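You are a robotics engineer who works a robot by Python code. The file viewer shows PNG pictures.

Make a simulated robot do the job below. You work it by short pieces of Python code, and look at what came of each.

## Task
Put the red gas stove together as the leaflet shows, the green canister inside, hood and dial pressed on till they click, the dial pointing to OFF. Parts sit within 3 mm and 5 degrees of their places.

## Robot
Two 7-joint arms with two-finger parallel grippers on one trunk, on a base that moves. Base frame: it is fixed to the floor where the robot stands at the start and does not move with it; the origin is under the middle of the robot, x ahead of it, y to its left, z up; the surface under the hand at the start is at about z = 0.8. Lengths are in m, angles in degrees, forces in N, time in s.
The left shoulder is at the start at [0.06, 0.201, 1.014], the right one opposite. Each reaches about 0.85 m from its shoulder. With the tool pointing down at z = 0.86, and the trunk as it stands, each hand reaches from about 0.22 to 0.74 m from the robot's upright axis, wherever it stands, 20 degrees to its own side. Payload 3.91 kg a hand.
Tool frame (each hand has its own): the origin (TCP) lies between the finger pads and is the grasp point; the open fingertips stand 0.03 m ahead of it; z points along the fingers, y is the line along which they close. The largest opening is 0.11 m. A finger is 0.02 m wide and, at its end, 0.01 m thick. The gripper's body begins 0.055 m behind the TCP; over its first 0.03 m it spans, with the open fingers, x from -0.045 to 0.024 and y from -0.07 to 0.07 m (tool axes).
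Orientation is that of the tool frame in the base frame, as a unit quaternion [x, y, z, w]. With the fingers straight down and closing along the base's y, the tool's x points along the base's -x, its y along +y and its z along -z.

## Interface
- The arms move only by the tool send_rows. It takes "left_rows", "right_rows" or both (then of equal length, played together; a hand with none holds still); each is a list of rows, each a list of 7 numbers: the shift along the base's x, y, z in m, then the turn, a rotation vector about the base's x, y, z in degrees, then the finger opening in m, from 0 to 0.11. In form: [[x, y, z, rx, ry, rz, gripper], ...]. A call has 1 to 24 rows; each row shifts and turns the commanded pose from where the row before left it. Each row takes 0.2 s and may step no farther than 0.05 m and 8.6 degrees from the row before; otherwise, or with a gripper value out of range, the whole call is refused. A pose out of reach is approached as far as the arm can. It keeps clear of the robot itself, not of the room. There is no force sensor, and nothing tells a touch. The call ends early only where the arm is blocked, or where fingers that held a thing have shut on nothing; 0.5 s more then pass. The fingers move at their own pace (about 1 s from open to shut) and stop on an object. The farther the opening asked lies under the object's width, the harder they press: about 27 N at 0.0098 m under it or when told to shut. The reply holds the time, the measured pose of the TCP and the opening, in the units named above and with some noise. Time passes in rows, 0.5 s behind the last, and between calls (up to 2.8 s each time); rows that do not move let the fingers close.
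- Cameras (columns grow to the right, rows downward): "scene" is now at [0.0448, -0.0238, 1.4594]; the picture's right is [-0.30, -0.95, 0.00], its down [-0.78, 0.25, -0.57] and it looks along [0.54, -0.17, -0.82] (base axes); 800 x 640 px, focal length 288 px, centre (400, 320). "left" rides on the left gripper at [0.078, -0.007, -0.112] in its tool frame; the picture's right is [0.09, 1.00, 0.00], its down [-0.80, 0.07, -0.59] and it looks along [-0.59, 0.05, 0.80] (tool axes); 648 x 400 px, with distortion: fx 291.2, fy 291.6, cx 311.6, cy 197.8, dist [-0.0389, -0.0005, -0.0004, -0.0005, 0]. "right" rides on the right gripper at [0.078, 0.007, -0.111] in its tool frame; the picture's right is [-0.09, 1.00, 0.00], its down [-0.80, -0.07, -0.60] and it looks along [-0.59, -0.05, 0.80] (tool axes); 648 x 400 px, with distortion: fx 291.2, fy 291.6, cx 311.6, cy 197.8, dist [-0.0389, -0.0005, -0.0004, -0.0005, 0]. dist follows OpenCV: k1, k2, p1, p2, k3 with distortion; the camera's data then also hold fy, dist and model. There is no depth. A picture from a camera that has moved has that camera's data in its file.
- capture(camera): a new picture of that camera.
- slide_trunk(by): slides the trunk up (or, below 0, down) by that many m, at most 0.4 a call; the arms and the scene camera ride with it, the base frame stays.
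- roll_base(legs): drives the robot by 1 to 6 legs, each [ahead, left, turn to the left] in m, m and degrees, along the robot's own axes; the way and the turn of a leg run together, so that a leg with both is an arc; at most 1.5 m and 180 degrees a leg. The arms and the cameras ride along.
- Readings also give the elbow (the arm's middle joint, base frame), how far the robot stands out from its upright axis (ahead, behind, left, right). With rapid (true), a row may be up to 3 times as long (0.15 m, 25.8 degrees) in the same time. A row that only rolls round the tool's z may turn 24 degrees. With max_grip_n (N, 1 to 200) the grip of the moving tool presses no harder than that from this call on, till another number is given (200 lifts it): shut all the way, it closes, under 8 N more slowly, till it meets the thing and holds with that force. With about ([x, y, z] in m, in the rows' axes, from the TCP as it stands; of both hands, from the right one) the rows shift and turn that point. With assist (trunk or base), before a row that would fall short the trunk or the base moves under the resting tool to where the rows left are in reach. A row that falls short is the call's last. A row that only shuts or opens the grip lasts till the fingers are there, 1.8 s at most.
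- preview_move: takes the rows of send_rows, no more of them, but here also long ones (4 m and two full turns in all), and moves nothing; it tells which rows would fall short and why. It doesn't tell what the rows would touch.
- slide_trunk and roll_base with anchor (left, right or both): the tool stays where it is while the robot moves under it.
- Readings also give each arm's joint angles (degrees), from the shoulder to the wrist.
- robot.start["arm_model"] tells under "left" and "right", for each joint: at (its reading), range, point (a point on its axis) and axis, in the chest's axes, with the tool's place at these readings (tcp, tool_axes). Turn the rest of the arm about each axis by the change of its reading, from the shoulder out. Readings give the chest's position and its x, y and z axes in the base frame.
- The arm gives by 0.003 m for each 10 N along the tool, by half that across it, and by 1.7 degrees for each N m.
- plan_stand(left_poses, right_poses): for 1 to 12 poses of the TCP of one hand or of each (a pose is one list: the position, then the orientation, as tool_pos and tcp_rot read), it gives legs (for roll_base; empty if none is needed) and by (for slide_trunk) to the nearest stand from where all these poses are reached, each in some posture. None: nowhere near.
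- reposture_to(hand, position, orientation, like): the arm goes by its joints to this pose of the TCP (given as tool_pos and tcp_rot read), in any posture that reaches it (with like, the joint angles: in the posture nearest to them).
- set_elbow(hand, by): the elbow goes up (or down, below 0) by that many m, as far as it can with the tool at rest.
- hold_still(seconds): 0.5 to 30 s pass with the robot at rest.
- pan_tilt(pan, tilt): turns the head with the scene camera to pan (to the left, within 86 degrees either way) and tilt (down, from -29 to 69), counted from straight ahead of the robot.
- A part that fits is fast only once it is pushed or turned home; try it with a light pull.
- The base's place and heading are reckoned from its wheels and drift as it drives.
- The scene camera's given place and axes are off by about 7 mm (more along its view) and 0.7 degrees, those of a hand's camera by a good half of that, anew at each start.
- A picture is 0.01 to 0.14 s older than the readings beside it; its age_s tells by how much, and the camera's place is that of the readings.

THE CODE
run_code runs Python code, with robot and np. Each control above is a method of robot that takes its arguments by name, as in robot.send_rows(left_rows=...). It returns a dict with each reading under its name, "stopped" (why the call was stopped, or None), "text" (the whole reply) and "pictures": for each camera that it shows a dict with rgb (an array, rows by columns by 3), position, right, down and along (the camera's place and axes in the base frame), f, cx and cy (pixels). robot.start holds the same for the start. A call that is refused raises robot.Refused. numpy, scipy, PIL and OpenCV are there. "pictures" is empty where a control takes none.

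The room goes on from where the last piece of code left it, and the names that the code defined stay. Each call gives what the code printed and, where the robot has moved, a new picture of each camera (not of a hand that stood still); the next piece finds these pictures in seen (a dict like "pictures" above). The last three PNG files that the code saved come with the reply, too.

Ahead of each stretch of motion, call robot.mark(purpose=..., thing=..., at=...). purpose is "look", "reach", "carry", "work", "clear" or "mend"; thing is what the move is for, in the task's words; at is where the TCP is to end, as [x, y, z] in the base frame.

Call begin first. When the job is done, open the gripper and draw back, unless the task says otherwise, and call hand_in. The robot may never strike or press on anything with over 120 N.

Request:
begin()

```text
The code runs in /workdir/runs/start0.
time: 0.0
left_tool_pos: [0.3721, 0.057, 1.1452]
left_tcp_rot: [0.001, 1.0, 0.0, 0.0]
left_finger_gap: 0.1101
left_joint angles: [-38.4, 15.9, 0.5, 84.9, -15.6, 92.0, 40.1]
left_elbow: [0.1337, 0.2599, 1.3398]
right_tool_pos: [0.3662, -0.2518, 1.1553]
right_tcp_rot: [0.001, 1.0, -0.001, 0.0]
right_finger_gap: 0.1097
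right_joint angles: [6.3, 0.3, 19.5, 88.8, -19.7, 95.3, 12.2]
right_elbow: [0.0595, -0.3185, 1.3316]
trunk travel left (down, up): [-0.458, 0.132]
robot x, y, heading: [0.0001, 0.001, -0.1]
stands out: [0.426, 0.287, 0.333, 0.386]
chest position: [0.0013, -0.0013, 1.0146]
chest axes: [[1.0, 0.0, -0.0012], [0.0, 1.0, 0.0004], [0.0012, -0.0004, 1.0]]
head pan, tilt: [-17.6, 55.2]
at 0 s; pictures: scene, right, left
```

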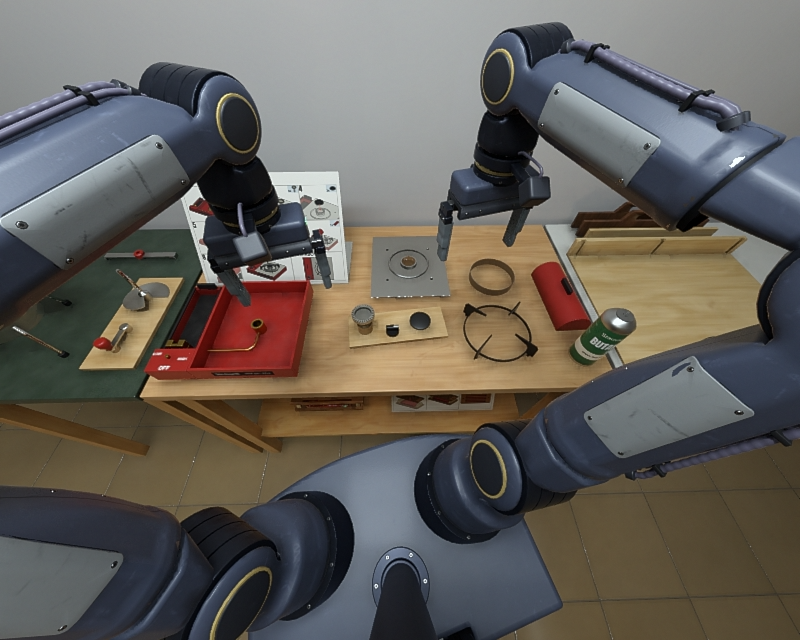

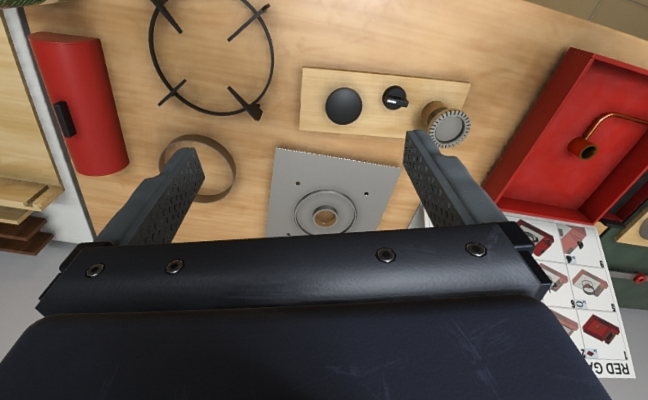

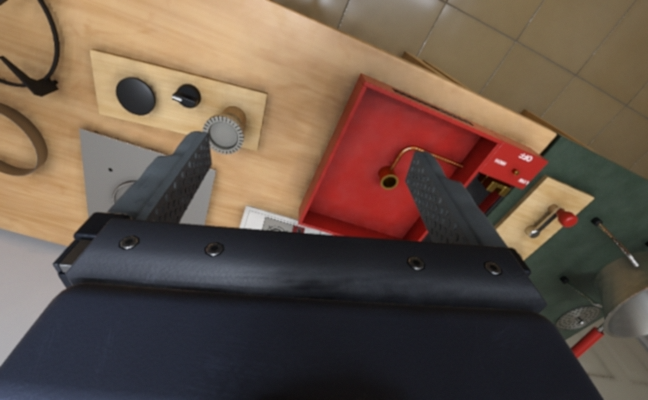

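```python
from PIL import Image
import cv2, json
print(robot.start.keys())
print(robot.start['arm_model'])
P=robot.start['pictures']
for k,p in P.items():
    print(k,{a:b for a,b in p.items() if a!='rgb'})
def crop(p,box,s,name):
    im=Image.fromarray(p['rgb'] if isinstance(p,dict) else p).crop(box)
    im=im.resize((int(im.width*s),int(im.height*s)),Image.LANCZOS); im.save(name)
crop(P['scene'],(130,150,400,400),4,'a.png')
crop(P['scene'],(330,210,660,400),4,'b.png')
Image.fromarray(P['right']['rgb'][::-1,::-1]).crop((0,0,200,220)).resize((1000,1100),Image.LANCZOS).save('c.png')
```

```text
dict_keys(['stopped', 'text', 'time', 'left_tool_pos', 'left_tcp_rot', 'left_finger_gap', 'left_joint angles', 'left_elbow', 'right_tool_pos', 'right_tcp_rot', 'right_finger_gap', 'right_joint angles', 'right_elbow', 'trunk travel left (down, up)', 'robot x, y, heading', 'stands out', 'chest position', 'chest axes', 'head pan, tilt', 'pictures', 'arm_model'])
{'left': {'at': [-38.37, 15.93, 0.48, 84.89, -15.64, 91.98, 40.07], 'range': [[-129.0, 129.0], [-84.0, 118.0], [-147.0, 147.0], [2.0, 152.0], [-164.0, 164.0], [-115.0, 115.0], [-172.0, 172.0]], 'point': [[0.0589, 0.1466, -0.151], [0.0588, 0.2018, 0.0002], [0.0805, 0.2191, 0.0977], [0.1311, 0.2593, 0.3253], [0.2075, 0.1951, 0.3289], [0.3697, 0.0586, 0.3366], [0.3698, 0.0586, 0.2666]], 'axis': [[-0.0011, 0.3433, 0.9392], [0.6211, 0.7364, -0.2684], [-0.214, -0.1701, -0.9619], [0.6274, 0.7308, -0.2688], [-0.7648, 0.6433, -0.0362], [0.6437, 0.7653, 0.0006], [-0.0017, 0.0006, 1.0]], 'slides': [False, False, False, False, False, False, False], 'tcp': [0.3701, 0.0585, 0.1316], 'tool_axes': [[-1.0, -0.0001, -0.0017], [-0.0001, 1.0, -0.0006], [0.0017, -0.0006, -1.0]]}, 'right': {'at': [6.27, 0.28, 19.46, 88.8, -19.72, 95.26, 12.21], 'range':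 [[-129.0, 129.0], [-84.0, 118.0], [-147.0, 147.0], [2.0, 152.0], [-164.0, 164.0], [-115.0, 115.0], [-172.0, 172.0]], 'point': [[0.0589, -0.1458, -0.1508], [0.0588, -0.201, 0.0004], [0.0591, -0.2358, 0.0956], [0.06, -0.3169, 0.3179], [0.1572, -0.2961, 0.3273], [0.3637, -0.2518, 0.3474], [0.364, -0.2519, 0.2774]], 'axis': [[0.0011, 0.3425, -0.9395], [0.1089, 0.9339, 0.3406], [0.0038, -0.343, 0.9393], [-0.2285, 0.9142, 0.3347], [0.9734, 0.2086, 0.0946], [-0.2095, 0.9778, -0.0012], [0.0032, -0.0006, -1.0]], 'slides': [False, False, False, False, False, False, False], 'tcp': [0.3644, -0.2519, 0.1424], 'tool_axes': [[-1.0, 0.0021, -0.0032], [0.0021, 1.0, -0.0006], [0.0032, -0.0006, -1.0]]}}
scene {'position': array([ 0.0448, -0.0238,  1.4594]), 'right': array([-0.302 , -0.9533,  0.    ]), 'down': array([-0.7831,  0.2481, -0.5702]), 'along': array([ 0.5436, -0.1722, -0.8215]), 'f': 288.3, 'cx': 400.0, 'cy': 320.0, 'age_s': 0.033}
right {'position': array([ 0.2885, -0.2459,  1.2673]), 'right': array([ 8.87e-02,  9.96e-01, -4.00e-04]), 'down': array([ 0.801 , -0.0711,  0.5944]), 'along': array([ 0.5921, -0.053 , -0.8042]), 'f': 291.2, 'cx': 311.6, 'cy': 197.8, 'fy': 291.6, 'dist': array([-0.0389, -0.0005, -0.0004, -0.0005,  0.    ]), 'model': 'radial', 'age_s': 0.045}
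left {'position': array([0.294 , 0.0506, 1.2563]), 'right': array([-8.780e-02,  9.961e-01,  5.000e-04]), 'down': array([0.8013, 0.0704, 0.594 ]), 'along': array([ 0.5917,  0.0526, -0.8044]), 'f': 291.2, 'cx': 311.6, 'cy': 197.8, 'fy': 291.6, 'dist': array([-0.0389, -0.0005, -0.0004, -0.0005,  0.    ]), 'model': 'radial', 'age_s': 0.036}
at 0 s; pictures: a.png, b.png, c.png
```

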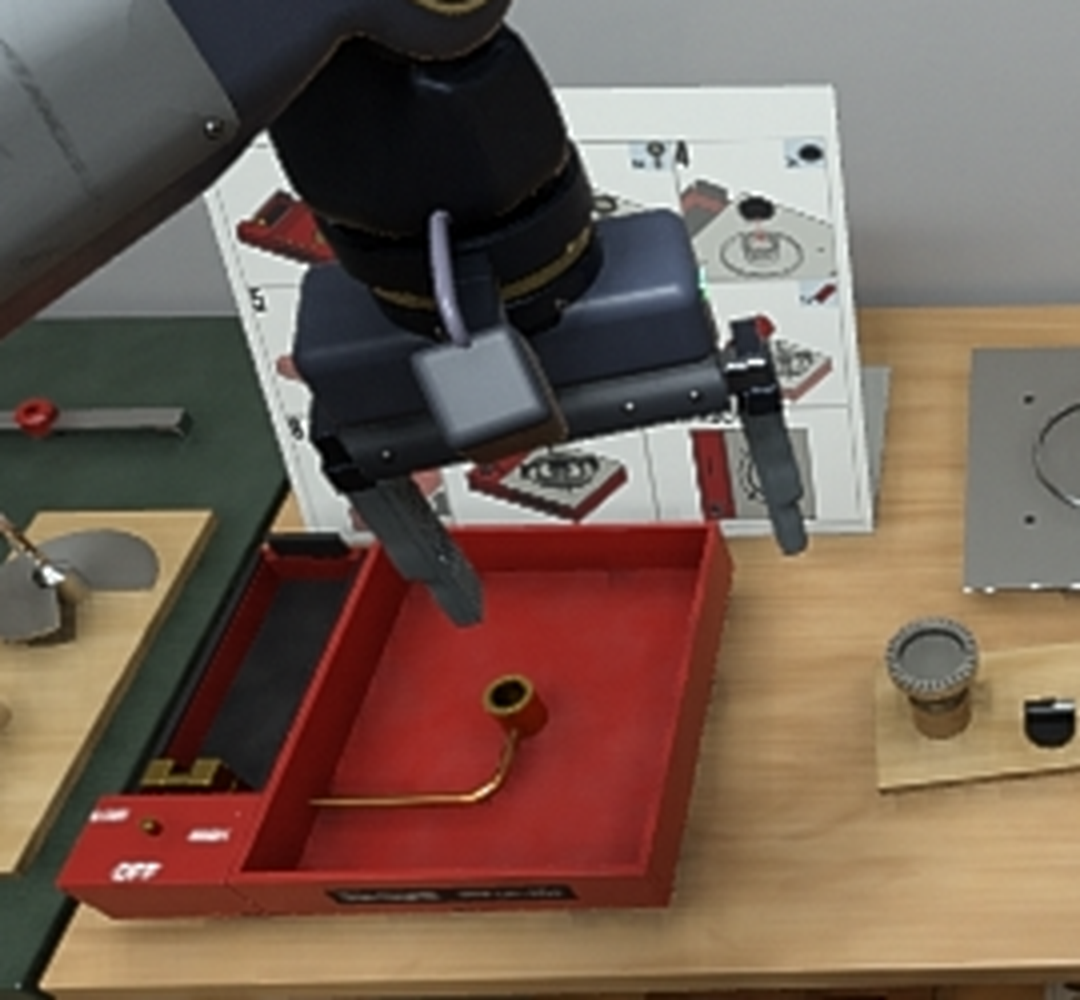

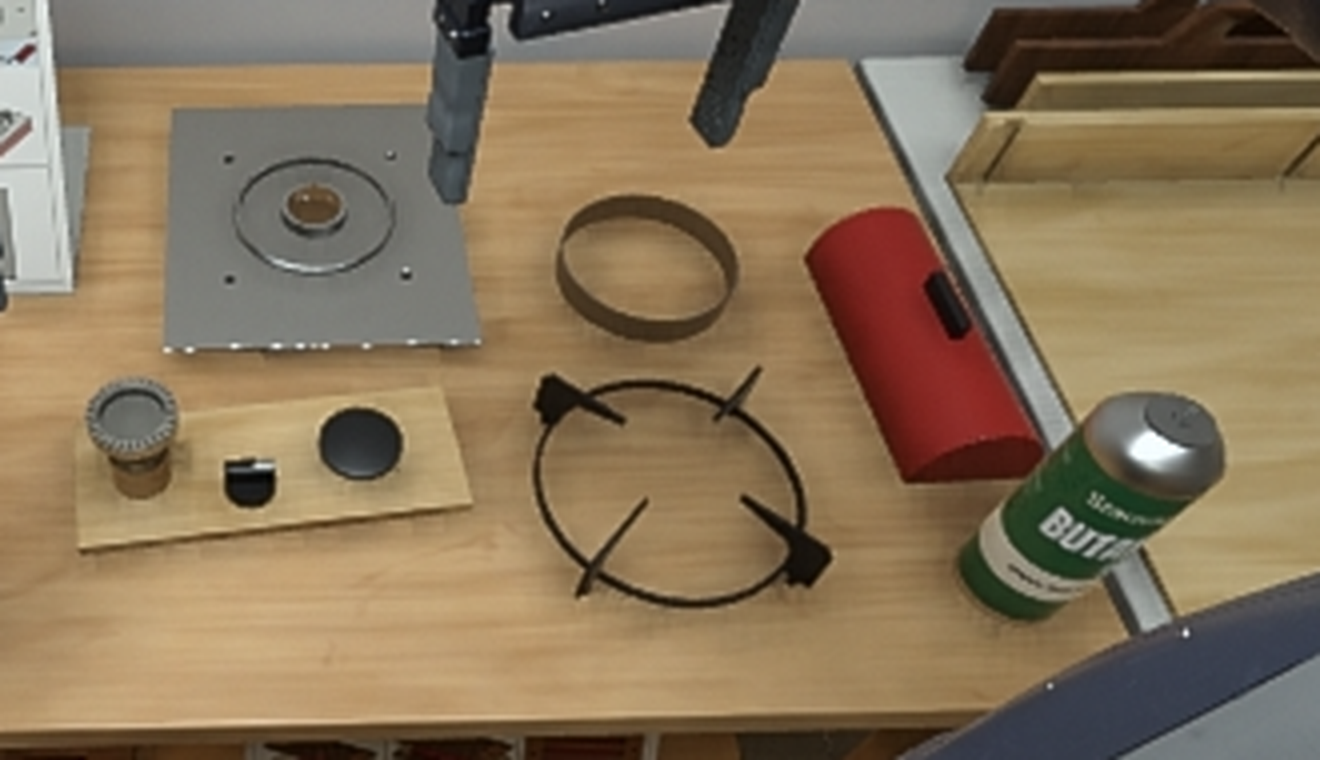

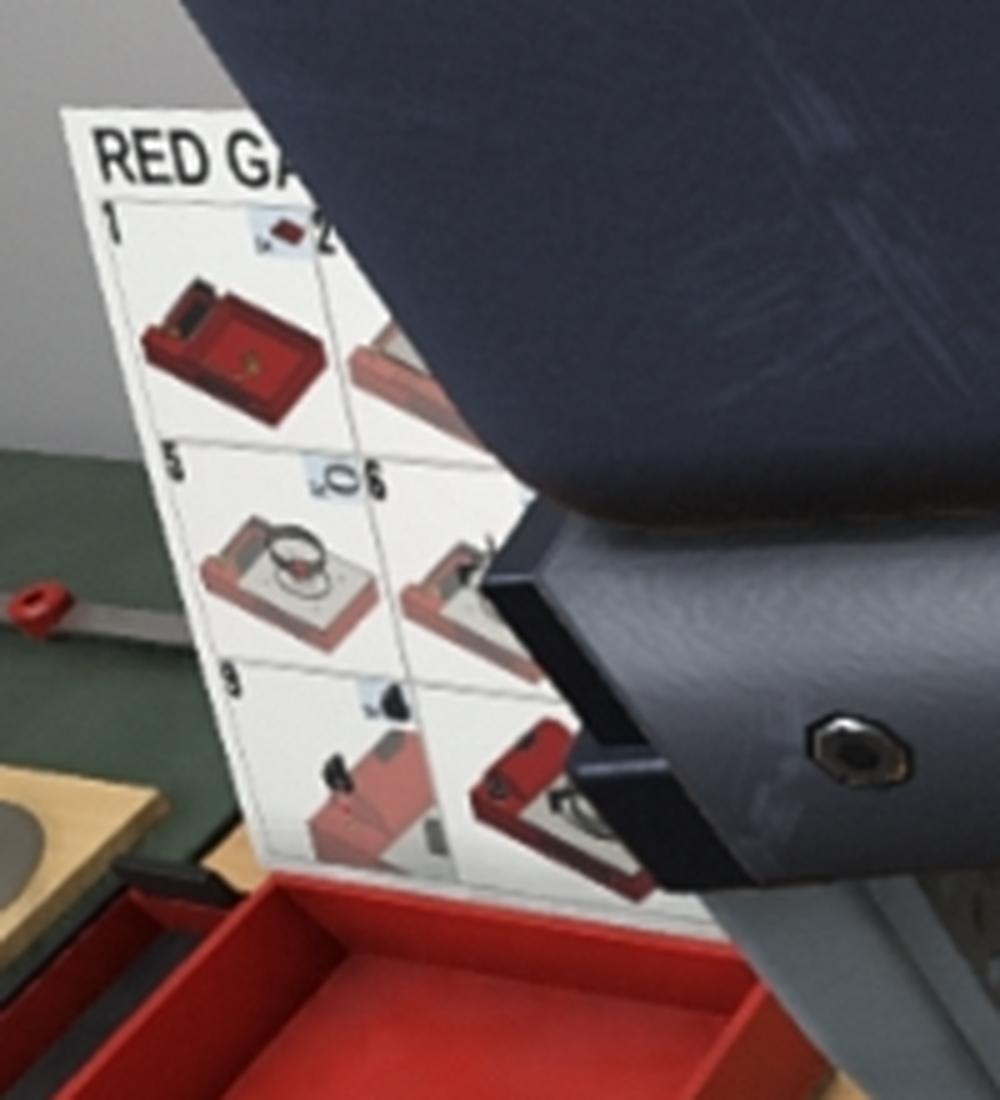

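```python
from scipy.spatial.transform import Rotation as R
np.set_printoptions(precision=4,suppress=True,linewidth=160)
def Kof(p): return np.array([[p['f'],0,p['cx']],[0,p.get('fy',p['f']),p['cy']],[0,0,1.]])
def Dof(p): return np.array(p.get('dist',np.zeros(5)),float)
def Rof(p):
    M=np.array([p['right'],p['down'],p['along']],float).T
    u,s,v=np.linalg.svd(M); return u@v
def ray(p,uv):
    x=cv2.undistortPoints(np.array([[uv]],float),Kof(p),Dof(p))[0,0]
    d=Rof(p)@np.array([x[0],x[1],1]); return np.array(p['position'],float),d/np.linalg.norm(d)
def onz(p,uv,z):
    o,d=ray(p,uv); return o+d*(z-o[2])/d[2]
def proj(p,X):
    X=np.atleast_2d(np.array(X,float)); c=(X-p['position'])@Rof(p)
    return cv2.projectPoints(c,np.zeros(3),np.zeros(3),Kof(p),Dof(p))[0][:,0]
def tri(*obs):
    A=np.zeros((3,3));b=np.zeros(3)
    for p,uv in obs:
        o,d=ray(p,uv);M=np.eye(3)-np.outer(d,d);A+=M;b+=M@o
    X=np.linalg.solve(A,b)
    return X,[np.round(proj(p,X)[0]-uv,1) for p,uv in obs]
S,Lp,Rp=P['scene'],P['left'],P['right']
print('board corners')
print(tri((S,(350,347)),(Lp,(267,93)),(Rp,(470,82))))
print(tri((S,(448,336)),(Lp,(90,50)),(Rp,(302,67))))
print('cap',tri((S,(420,320.5)),(Lp,(135.5,96)),(Rp,(343,105))))
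print('burner',tri((S,(363,313.5)),(Lp,(223,133)),(Rp,(449,128))))
print('socket',tri((S,(257.5,323.5)),(Lp,(390,182)),(Rp,(589,152))))
print('body fr corner top',tri((S,(292,369)),(Lp,(360,74)),(Rp,(595,56))))
print('plate corner',tri((S,(450,295.5)),(Lp,(80,128)),(Rp,(276,148))))
for n,uv in dict(tl=(141,398),tr=(544,226),tf=(560,388),leafBL=(207,283),leafBR=(348,282),can=(584,354),ring=(492,279)).items(): print(n,onz(S,uv,0.8))
def ortho(p,z,x0,x1,y0,y1,res=0.001,ang=0,org=(0,0)):
    # up = +x', left = +y'
    xs=np.arange(x1,x0,-res);ys=np.arange(y1,y0,-res)
    Y,X=np.meshgrid(ys,xs);c,s=np.cos(np.radians(ang)),np.sin(np.radians(ang))
    W=np.stack([org[0]+c*X-s*Y,org[1]+s*X+c*Y,np.full_like(X,z)],-1).reshape(-1,3)
    C=(W-p['position'])@Rof(p);x=C[:,0]/C[:,2];y=C[:,1]/C[:,2];d=Dof(p);r2=x*x+y*y
    k=1+d[0]*r2+d[1]*r2*r2
    xd=x*k+2*d[2]*x*y+d[3]*(r2+2*x*x);yd=y*k+d[2]*(r2+2*y*y)+2*d[3]*x*y
    K=Kof(p);u=K[0,0]*xd+K[0,2];v=K[1,1]*yd+K[1,2];bad=(C[:,2]<=0)|(r2>4);u[bad]=-9;v[bad]=-9
    return cv2.remap(p['rgb'],u.reshape(X.shape).astype('f4'),v.reshape(X.shape).astype('f4'),cv2.INTER_CUBIC)
Image.fromarray(ortho(S,0.8,0.1,0.9,-0.8,0.5)).save('a.png')
```

```text
board corners
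(array([ 0.434 , -0.009 ,  0.8015]), [array([-0.6,  1.5]), array([-2.1, -0.7]), array([0.4, 2.6])])
(array([ 0.3922, -0.2691,  0.795 ]), [array([-0.1,  1. ]), array([-1.7, -1. ]), array([0.6, 2.5])])
cap (array([ 0.4518, -0.2094,  0.8102]), [array([-0.2,  1.5]), array([-1.8, -0.5]), array([0.6, 2.7])])
burner (array([ 0.4749, -0.0618,  0.873 ]), [array([-0.4,  1.8]), array([-2. ,  0.6]), array([0.5, 2. ])])
socket (array([0.5511, 0.2035, 0.843 ]), [array([-1. ,  0.9]), array([-2.1, -1.2]), array([0.7, 2. ])])
body fr corner top (array([0.3849, 0.1224, 0.8618]), [array([0.7, 0.1]), array([0.4, 3. ]), array([ 1. , -2.6])])
plate corner (array([ 0.5226, -0.3312,  0.7929]), [array([-0.2,  0.9]), array([-0.9,  0.6]), array([0.1, 0.7])])
tl [0.4523 0.4839 0.8   ]
tr [ 0.7172 -0.7804  0.8   ]
tf [ 0.1767 -0.4671  0.8   ]
leafBL [0.7905 0.3588 0.8   ]
leafBR [ 0.6644 -0.0529  0.8   ]
can [ 0.2366 -0.5813  0.8   ]
ring [ 0.5423 -0.4795  0.8   ]
at 0 s; pictures: a.png
```

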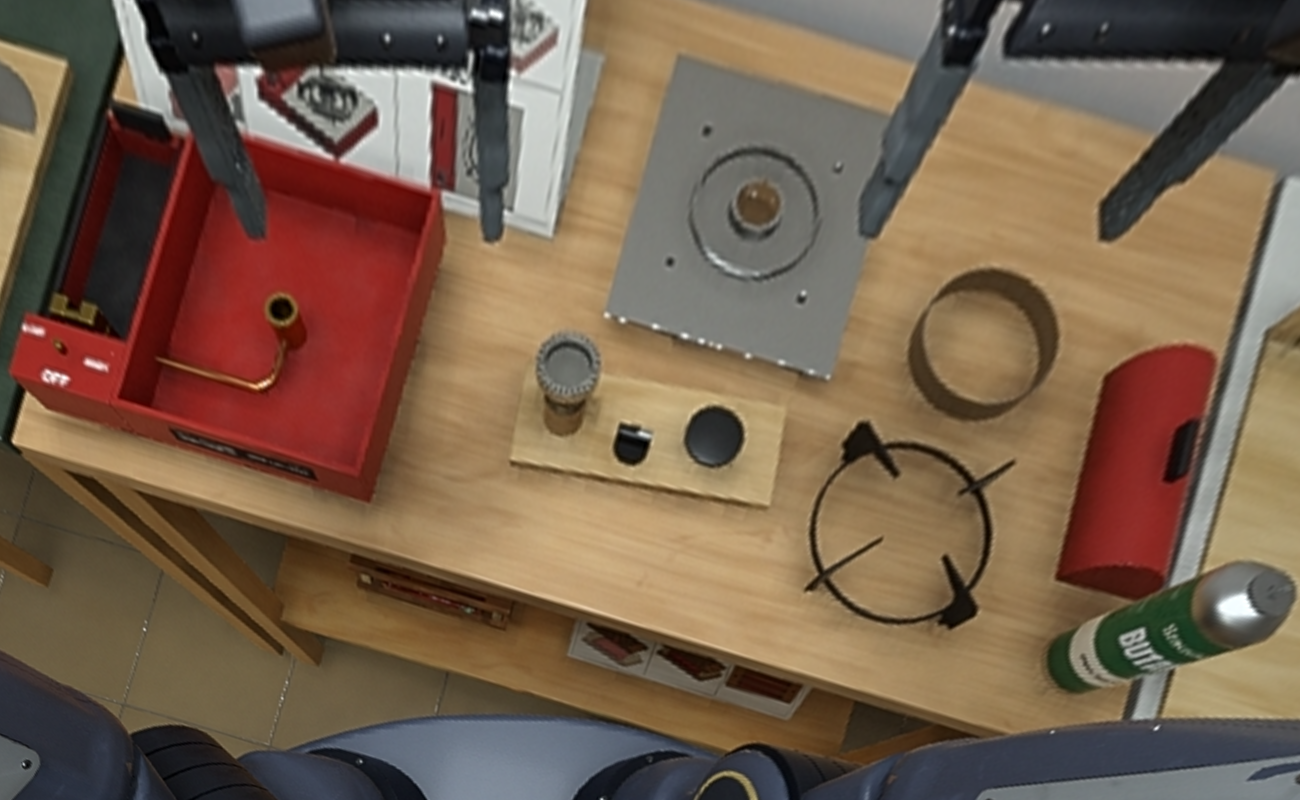

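```python
print(tri((S,(207,283)),(Rp,(594.6,225.8))))
BL=onz(S,(207,283),0.8);BR=onz(S,(348,282),0.8);e=(BL-BR)/np.linalg.norm(BL-BR)
o,d=ray(S,(338,171));TR=o+d*((BR-o)@e)/(d@e);print(TR,np.linalg.norm(TR-BR),np.linalg.norm(BL-BR))
o,d=ray(Rp,(634.6,377.4));TL=o+d*((BL-o)@e)/(d@e);print(TL)
Cl=(BL+TR)/2;print(Cl)
last=robot.start
def upd(r):
    global last
    if 'left_tool_pos' in r: last=r
    return r
def pose(h,r=None):
    r=r or last
    return np.array(r[h+'_tool_pos'],float),R.from_quat(r[h+'_tcp_rot'])
R0=R.from_quat([0,1,0,0])
def ori(yaw,tilt=0,roll=0):
    # tilt>0: fingers lean ahead
    return R.from_euler('z',yaw,degrees=True)*R.from_euler('y',-tilt,degrees=True)*R.from_euler('x',roll,degrees=True)*R0
r=robot.capture(camera='scene');print(r.keys());print(r['text'])
o=ori(-17,42)
dirv=R.from_euler('z',-17,degrees=True).apply([np.sin(np.radians(65)),0,-np.cos(np.radians(65))])
cam=Cl-0.37*dirv; tcp=cam-o.apply([0.078,-0.007,-0.112]);print(cam,tcp)
p0,r0=pose('left')
print(robot.preview_move(left_rows=[list(tcp-p0)+list((o*r0.inv()).as_rotvec(degrees=True))+[0.11]])['text'])
```

```text
(array([0.7713, 0.3506, 0.8067]), [array([1.3, 2.5]), array([1.3, 3.4])])
[ 0.8021 -0.0951  1.0657] 0.30221358502251067 0.43056657684566396
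[0.9227 0.3183 1.0579]
[0.7963 0.1318 0.9328]
dict_keys(['stopped', 'text', 'taken', 'pictures'])
taken
[0.4756 0.2299 1.0892] [0.6048 0.1977 1.0582]
every row is in reach
at 0 s; pictures: scene
```

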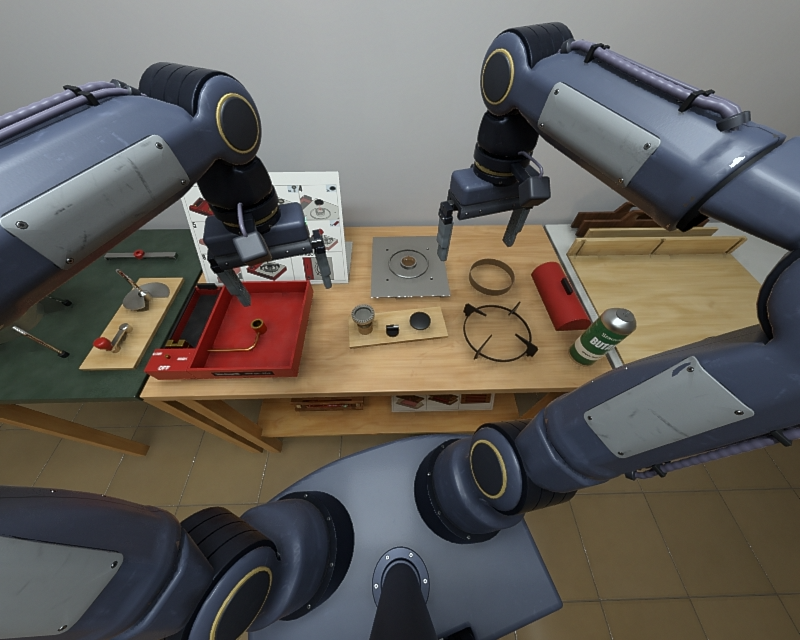

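```python
from scipy.spatial.transform import Slerp
grip={'left':0.11,'right':0.11}
def mkrows(h,wps,step=0.04,astep=7.5,n=None,start=None,blend=0.0,ease=True):
    """wps: list of (pos, rot, opening). Smooth path through them."""
    p0,r0=start or pose(h); ps=[p0];rs=[r0];gs=[grip[h]]
    for w in wps:
        ps.append(np.array(w[0],float) if w[0] is not None else ps[-1]);rs.append(w[1] if w[1] is not None else rs[-1]);gs.append(w[2] if len(w)>2 and w[2] is not None else gs[-1])
    c=[0]
    for i in range(1,len(ps)):
        c.append(c[-1]+max(np.linalg.norm(ps[i]-ps[i-1])/step,np.degrees((rs[i]*rs[i-1].inv()).magnitude())/astep,1e-3))
    T=c[-1]
    N=n or int(np.ceil(T+(1 if ease and T>1 else 0)))
    w=np.ones(N)
    if ease and N>2: w[0]=w[-1]=0.5
    t=np.concatenate([[0],np.cumsum(w)])/w.sum()*T;t=np.clip(t,0,T)
    ps=np.array(ps);sl=Slerp(c,R.concatenate(rs))
    f=lambda tt:np.stack([np.interp(tt,c,ps[:,k]) for k in range(3)],-1)
    Pp=f(t)
    if blend>0:
        for i in range(1,N):
            b=min(blend,t[i],T-t[i]);Pp[i]=f(np.linspace(t[i]-b,t[i]+b,9)).mean(0)
    Rr=sl(t);rows=[]
    for i in range(1,N+1):
        k=min(np.searchsorted(c,t[i]-1e-9),len(gs)-1)
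        rows.append([float(x) for x in list(Pp[i]-Pp[i-1])+list((Rr[i]*Rr[i-1].inv()).as_rotvec(degrees=True))+[gs[max(k,1)]]])
    return rows
def rep(r,hs=('left','right')):
    print('t',r.get('time'),'stopped',r['stopped'],'base',r.get('robot x, y, heading'),'chest',r.get('chest position'))
    for h in hs:
        p,q=pose(h,r);e=(q*R0.inv()).as_euler('ZYX',degrees=True)
        print(' ',h,p,'yaw,tilt,roll',np.round([e[0],-e[1],e[2]],2),'gap',r[h+'_finger_gap'],'J',r[h+'_joint angles'])
def send(left=None,right=None,**kw):
    n=len(left or right);r=None
    for i in range(0,n,24):
        a={}
        if left:a['left_rows']=left[i:i+24];grip['left']=a['left_rows'][-1][6]
        if right:a['right_rows']=right[i:i+24];grip['right']=a['right_rows'][-1][6]
        r=upd(robot.send_rows(**a,**kw))
        if r['stopped']: print(r['text']);break
    rep(r,[h for h,x in(('left',left),('right',right)) if x]);return r
def go(h,wps,step=0.04,astep=7.5,blend=0.0,n=None,start=None,**kw):
    return send(**{h:mkrows(h,wps,step,astep,n=n,blend=blend,start=start)},**kw)
def prev(h,wps):
    p0,r0=pose(h);rows=[]
    for w in wps:
        p1=np.array(w[0],float);r1=w[1] if w[1] is not None else r0
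        rows.append([float(x) for x in list(p1-p0)+list((r1*r0.inv()).as_rotvec(degrees=True))+[grip[h]]]);p0,r0=p1,r1
    t=robot.preview_move(**{h+'_rows':rows})['text'];print(t);return t
def cap(c,n=6):
    ps=[robot.capture(camera=c)['pictures'][c] for i in range(n)]
    p=dict(ps[0]);p['rgb']=np.mean([q['rgb'] for q in ps],0).round().astype('u1')
    for k in('position','right','down','along'):p[k]=np.mean([q[k] for q in ps],0)
    return p
S0=cap('scene');L0=cap('left');Rr0=cap('right')
tcp=np.array([0.605,0.205,1.06])
robot.mark(purpose='look',thing='leaflet',at=list(tcp))
r=go('left',[(tcp,ori(-17,42))])
L1=cap('left')
crop(np.ascontiguousarray(L1['rgb'][::-1,::-1]),(110,140,560,400),3,'a.png')
```

```text
t 2.9 stopped None base [0.0001, 0.001, -0.1] chest [0.0016, -0.001, 1.0146]
  left [0.606  0.2068 1.0594] yaw,tilt,roll [-16.64  41.95  -0.27] gap 0.1101 J [-4.3, 21.2, -1.1, 90.1, -12.0, 29.5, -12.3]
at 3 s; pictures: scene, left, a.png
```

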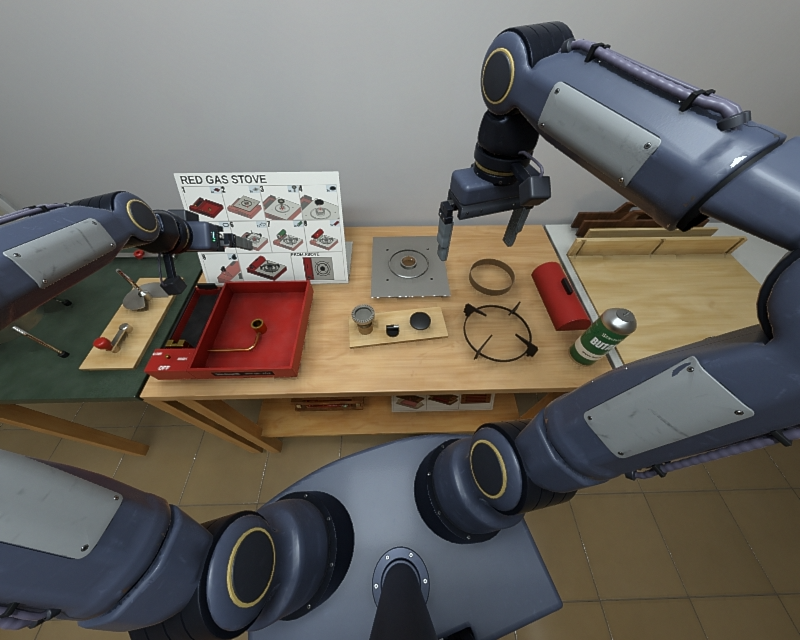

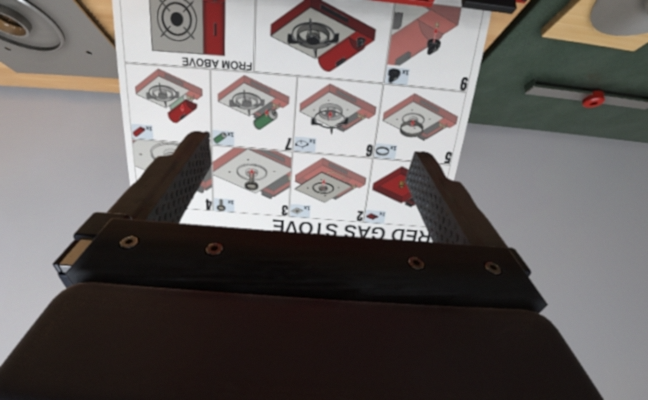

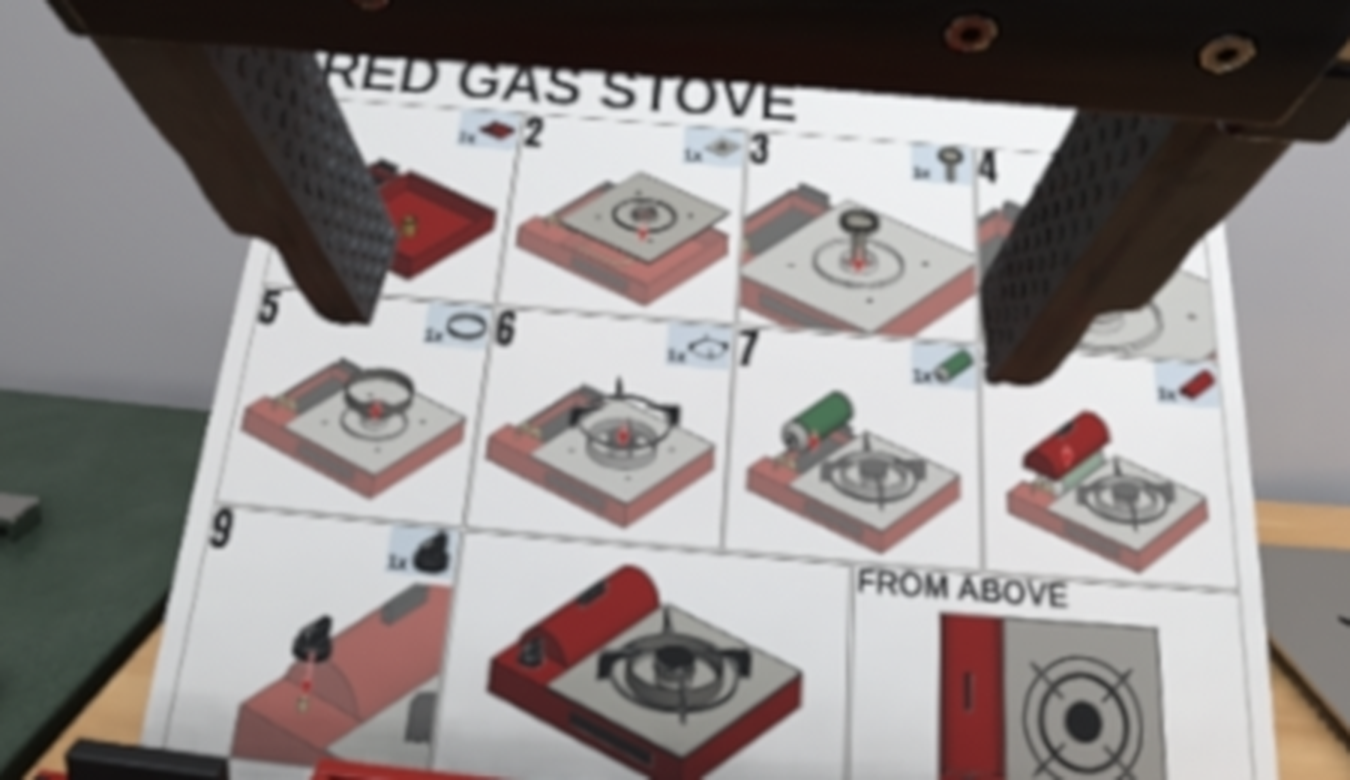

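```python
def capf(c,n=16):
    ps=[robot.capture(camera=c)['pictures'][c] for i in range(n)]
    p=dict(ps[0]);p['flt']=np.mean([q['rgb'] for q in ps],0);p['rgb']=p['flt'].round().astype('u1')
    for k in('position','right','down','along'):p[k]=np.mean([q[k] for q in ps],0)
    return p
def sharp(p,sig=0.9,it=15):
    im=np.array(p.get('flt',p['rgb']),'f4')+1;e=im.copy()
    for i in range(it): e*=cv2.GaussianBlur(im/cv2.GaussianBlur(e,(0,0),sig),(0,0),sig)
    q=dict(p);q['rgb']=np.clip(e-1,0,255).astype('u1');return q
L1=capf('left');S1=capf('scene')
Ls=sharp(L1,0.95,25)
fl=np.ascontiguousarray(Ls['rgb'][::-1,::-1])
crop(fl,(265,235,525,340),6,'a.png')
crop(fl,(170,300,525,400),4.4,'b.png')
crop(fl,(265,170,445,260),8,'c.png')
```

```text
at 3 s; pictures: a.png, b.png, c.png
```

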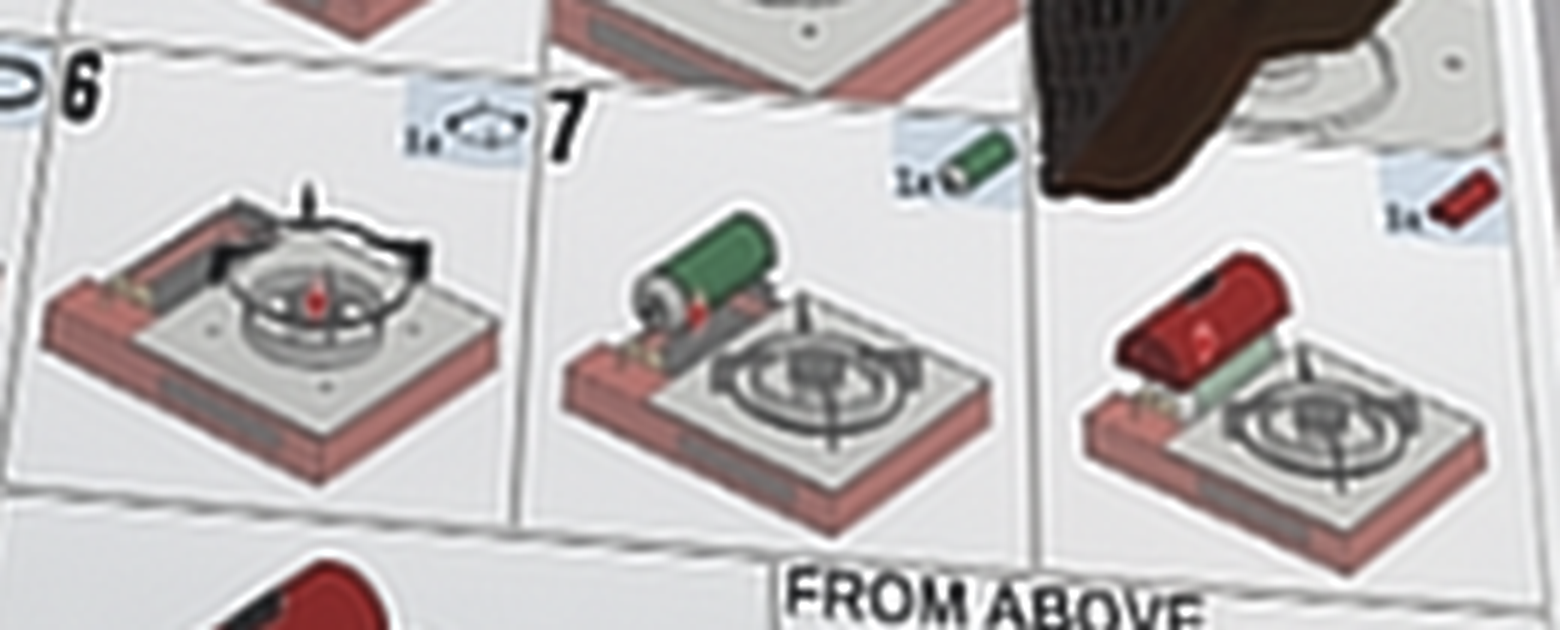

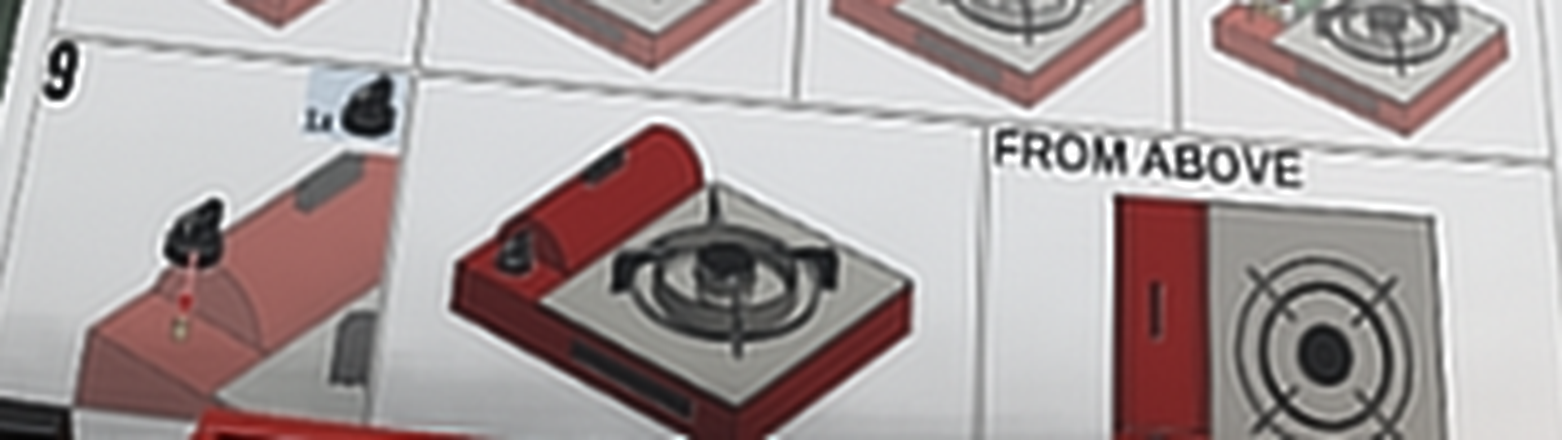

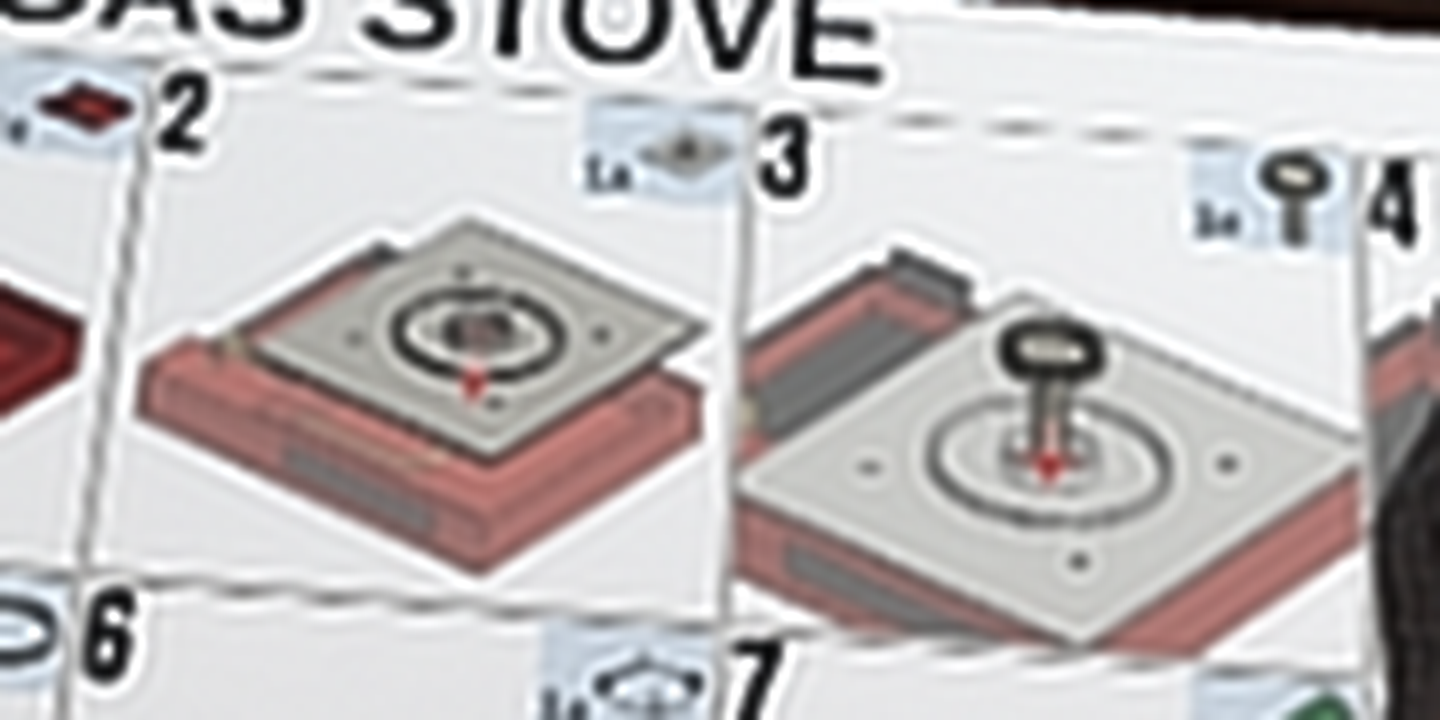

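```python
crop(S1,(135,245,355,390),6.5,'a.png')
crop(S1,(450,245,650,375),7,'b.png')
fl=np.ascontiguousarray(sharp(L0,0.95,20)['rgb'][::-1,::-1])
crop(fl,(90,150,360,335),5,'c.png')
```

```text
at 3 s; pictures: a.png, b.png, c.png
```

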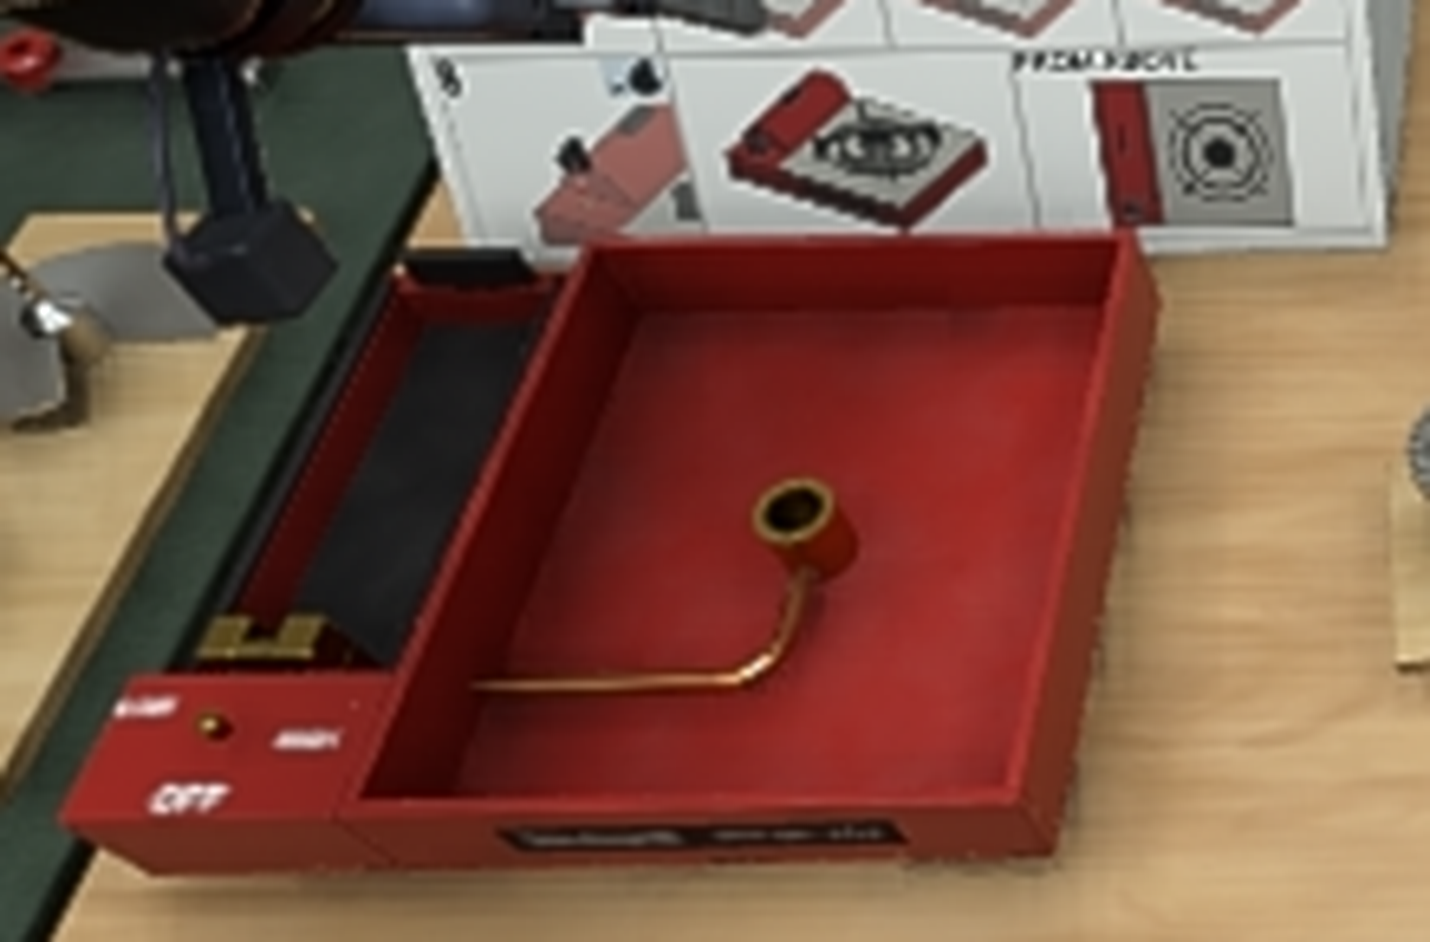

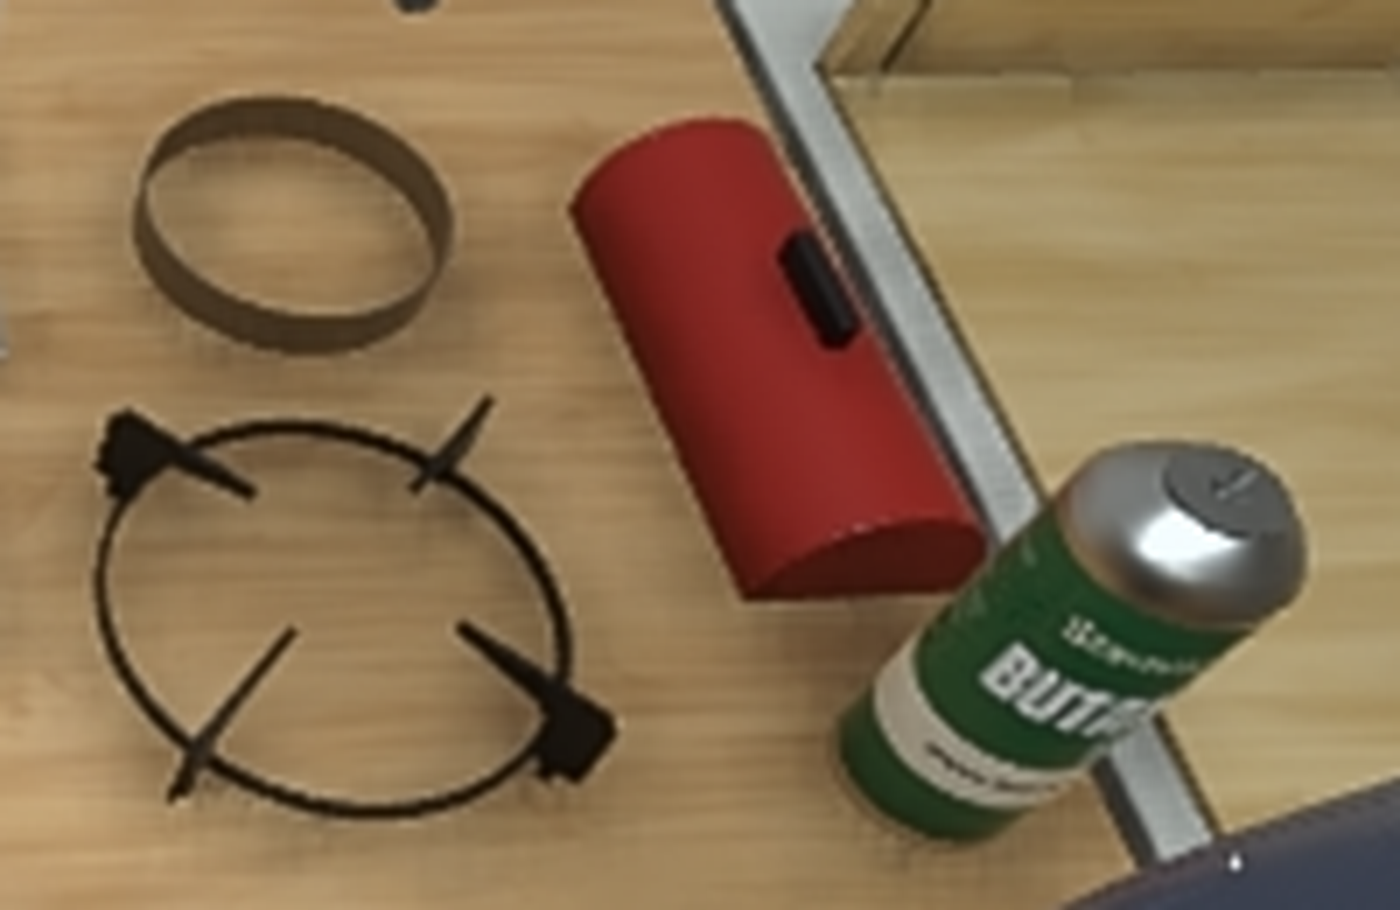

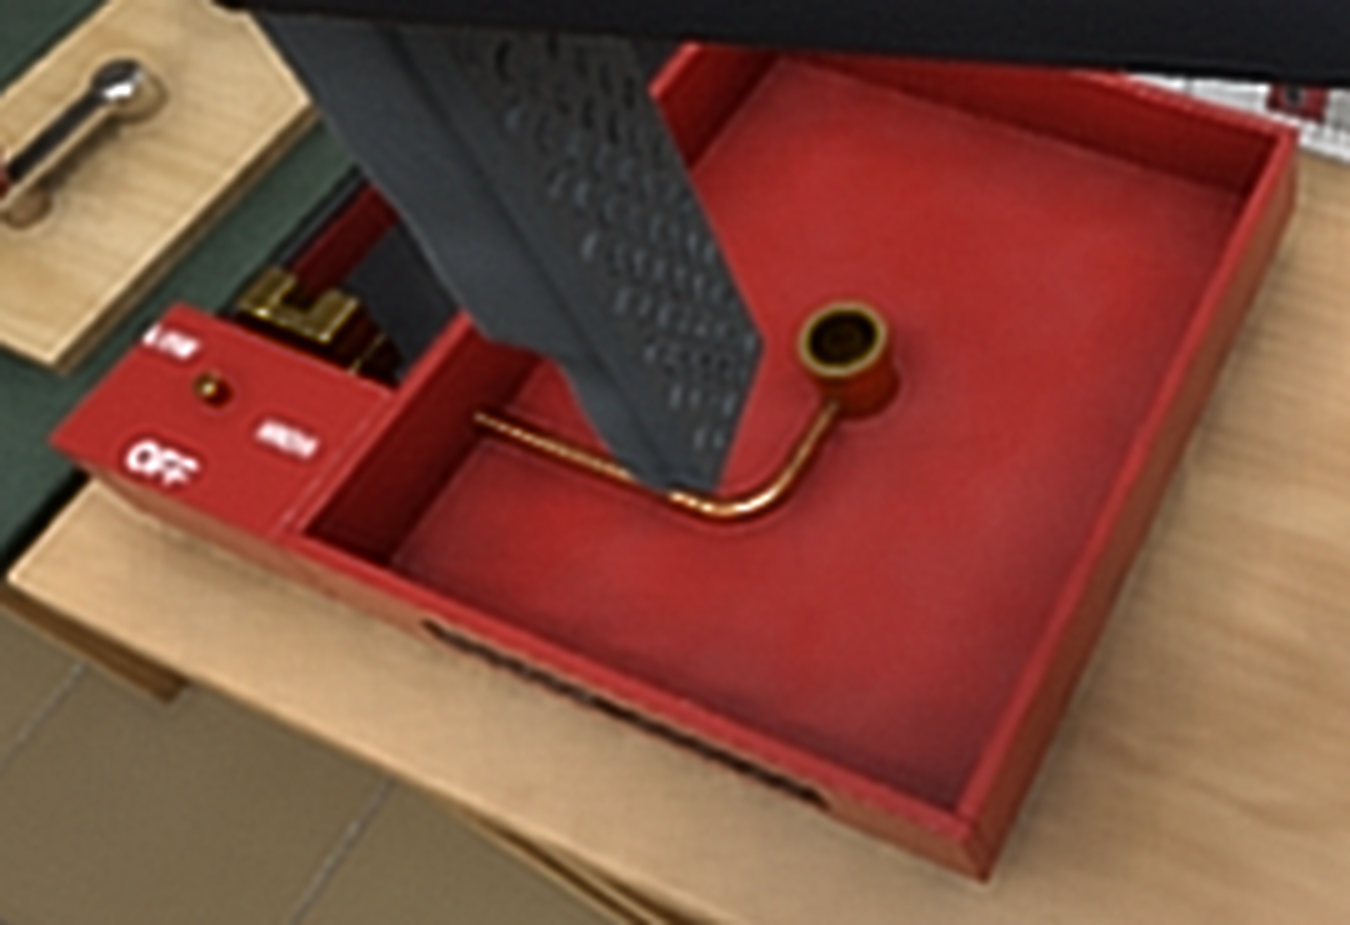

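```python
print(last['stands out'])
a=onz(S1,(141,398),0.8);b=onz(S1,(560,388),0.8);vv=(a-b)/np.linalg.norm(a-b);uu=np.array([vv[1],-vv[0],0]);print(uu,np.degrees(np.arctan2(uu[1],uu[0])),a@uu)
def uv(X): return np.array([X@uu,X@vv,X[2]])
print('leg foot',uv(onz(S1,(268,452),0)),uv(onz(S1,(281,451),0)))
for z in(0.1,0.15,0.2,0.25):print('shelf',uv(onz(S1,(262,436),z)))
for px in[(440,435),(400,440),(340,459),(290,487),(530,530),(562,605)]:print('chest',onz(S1,px,0.85),onz(S1,px,0.25))
def c2(box,s,x,y): return ((x+.5)/s-.5+box[0],(y+.5)/s-.5+box[1])
bx=(135,245)
for n,q in dict(FL=(62,820),FR=(1022,806),BR=(1134,232),BL=(584,240),Fm=(335,812),stem=(210,722),slot=(268,630),bayback=(465,252)).items():
    X=onz(S1,c2(bx,6.5,*q),0.865);print(n,X,uv(X))
bx=(450,245)
for n,q,z in [('hood FL',(745,600),0.8),('hood BL',(570,210),0.8),('hood FR',(975,592),0.8),('tab',(825,285),0.86)]:
    X=onz(S1,c2(bx,7,*q),z);print(n,X,uv(X))
crop(S1,(120,380,620,640),3,'a.png')
R0p=capf('right')
fl=np.ascontiguousarray(R0p['rgb'][::-1,::-1])
crop(fl,(160,150,400,345),5,'b.png')
crop(fl,(360,180,648,400),5,'c.png')
```

```text
[0.65, 0.287, 0.366, 0.386]
[ 0.9605 -0.2782  0.    ] -16.14987429705096 0.29981506985892226
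leg foot [0.3264 0.6    0.    ] [0.3293 0.5402 0.    ]
shelf [0.3748 0.6008 0.1   ]
shelf [0.3629 0.5783 0.15  ]
shelf [0.3509 0.5559 0.2   ]
shelf [0.339  0.5334 0.25  ]
chest [ 0.155  -0.1429  0.85  ] [ 0.2631 -0.2606  0.25  ]
chest [ 0.1702 -0.0632  0.85  ] [ 0.2933 -0.1024  0.25  ]
chest [0.1722 0.0576 0.85  ] [0.2972 0.1372 0.25  ]
chest [0.1535 0.1539 0.85  ] [0.2602 0.3283 0.25  ]
chest [-0.0353 -0.2311  0.85  ] [-0.1146 -0.4357  0.25  ]
chest [-0.1311 -0.227   0.85  ] [-0.3048 -0.4277  0.25  ]
FL [0.4793 0.439  0.865 ] [0.3382 0.555  0.865 ]
FR [0.385  0.1238 0.865 ] [0.3354 0.226  0.865 ]
BR [0.6423 0.052  0.865 ] [0.6025 0.2286 0.865 ]
BL [0.7082 0.2756 0.865 ] [0.6036 0.4617 0.865 ]
Fm [0.4542 0.3498 0.865 ] [0.339  0.4623 0.865 ]
stem [0.5052 0.3957 0.865 ] [0.3752 0.5206 0.865 ]
slot [0.5401 0.3806 0.865 ] [0.4129 0.5158 0.865 ]
bayback [0.7162 0.3234 0.865 ] [0.598  0.5099 0.865 ]
hood FL [ 0.3209 -0.5555  0.8   ] [ 0.4628 -0.4444  0.8   ]
hood BL [ 0.5224 -0.6043  0.8   ] [ 0.6699 -0.4352  0.8   ]
hood FR [ 0.2971 -0.6431  0.8   ] [ 0.4642 -0.5351  0.8   ]
tab [ 0.4133 -0.6252  0.86  ] [ 0.5709 -0.4856  0.86  ]
at 3 s; pictures: a.png, b.png, c.png
```

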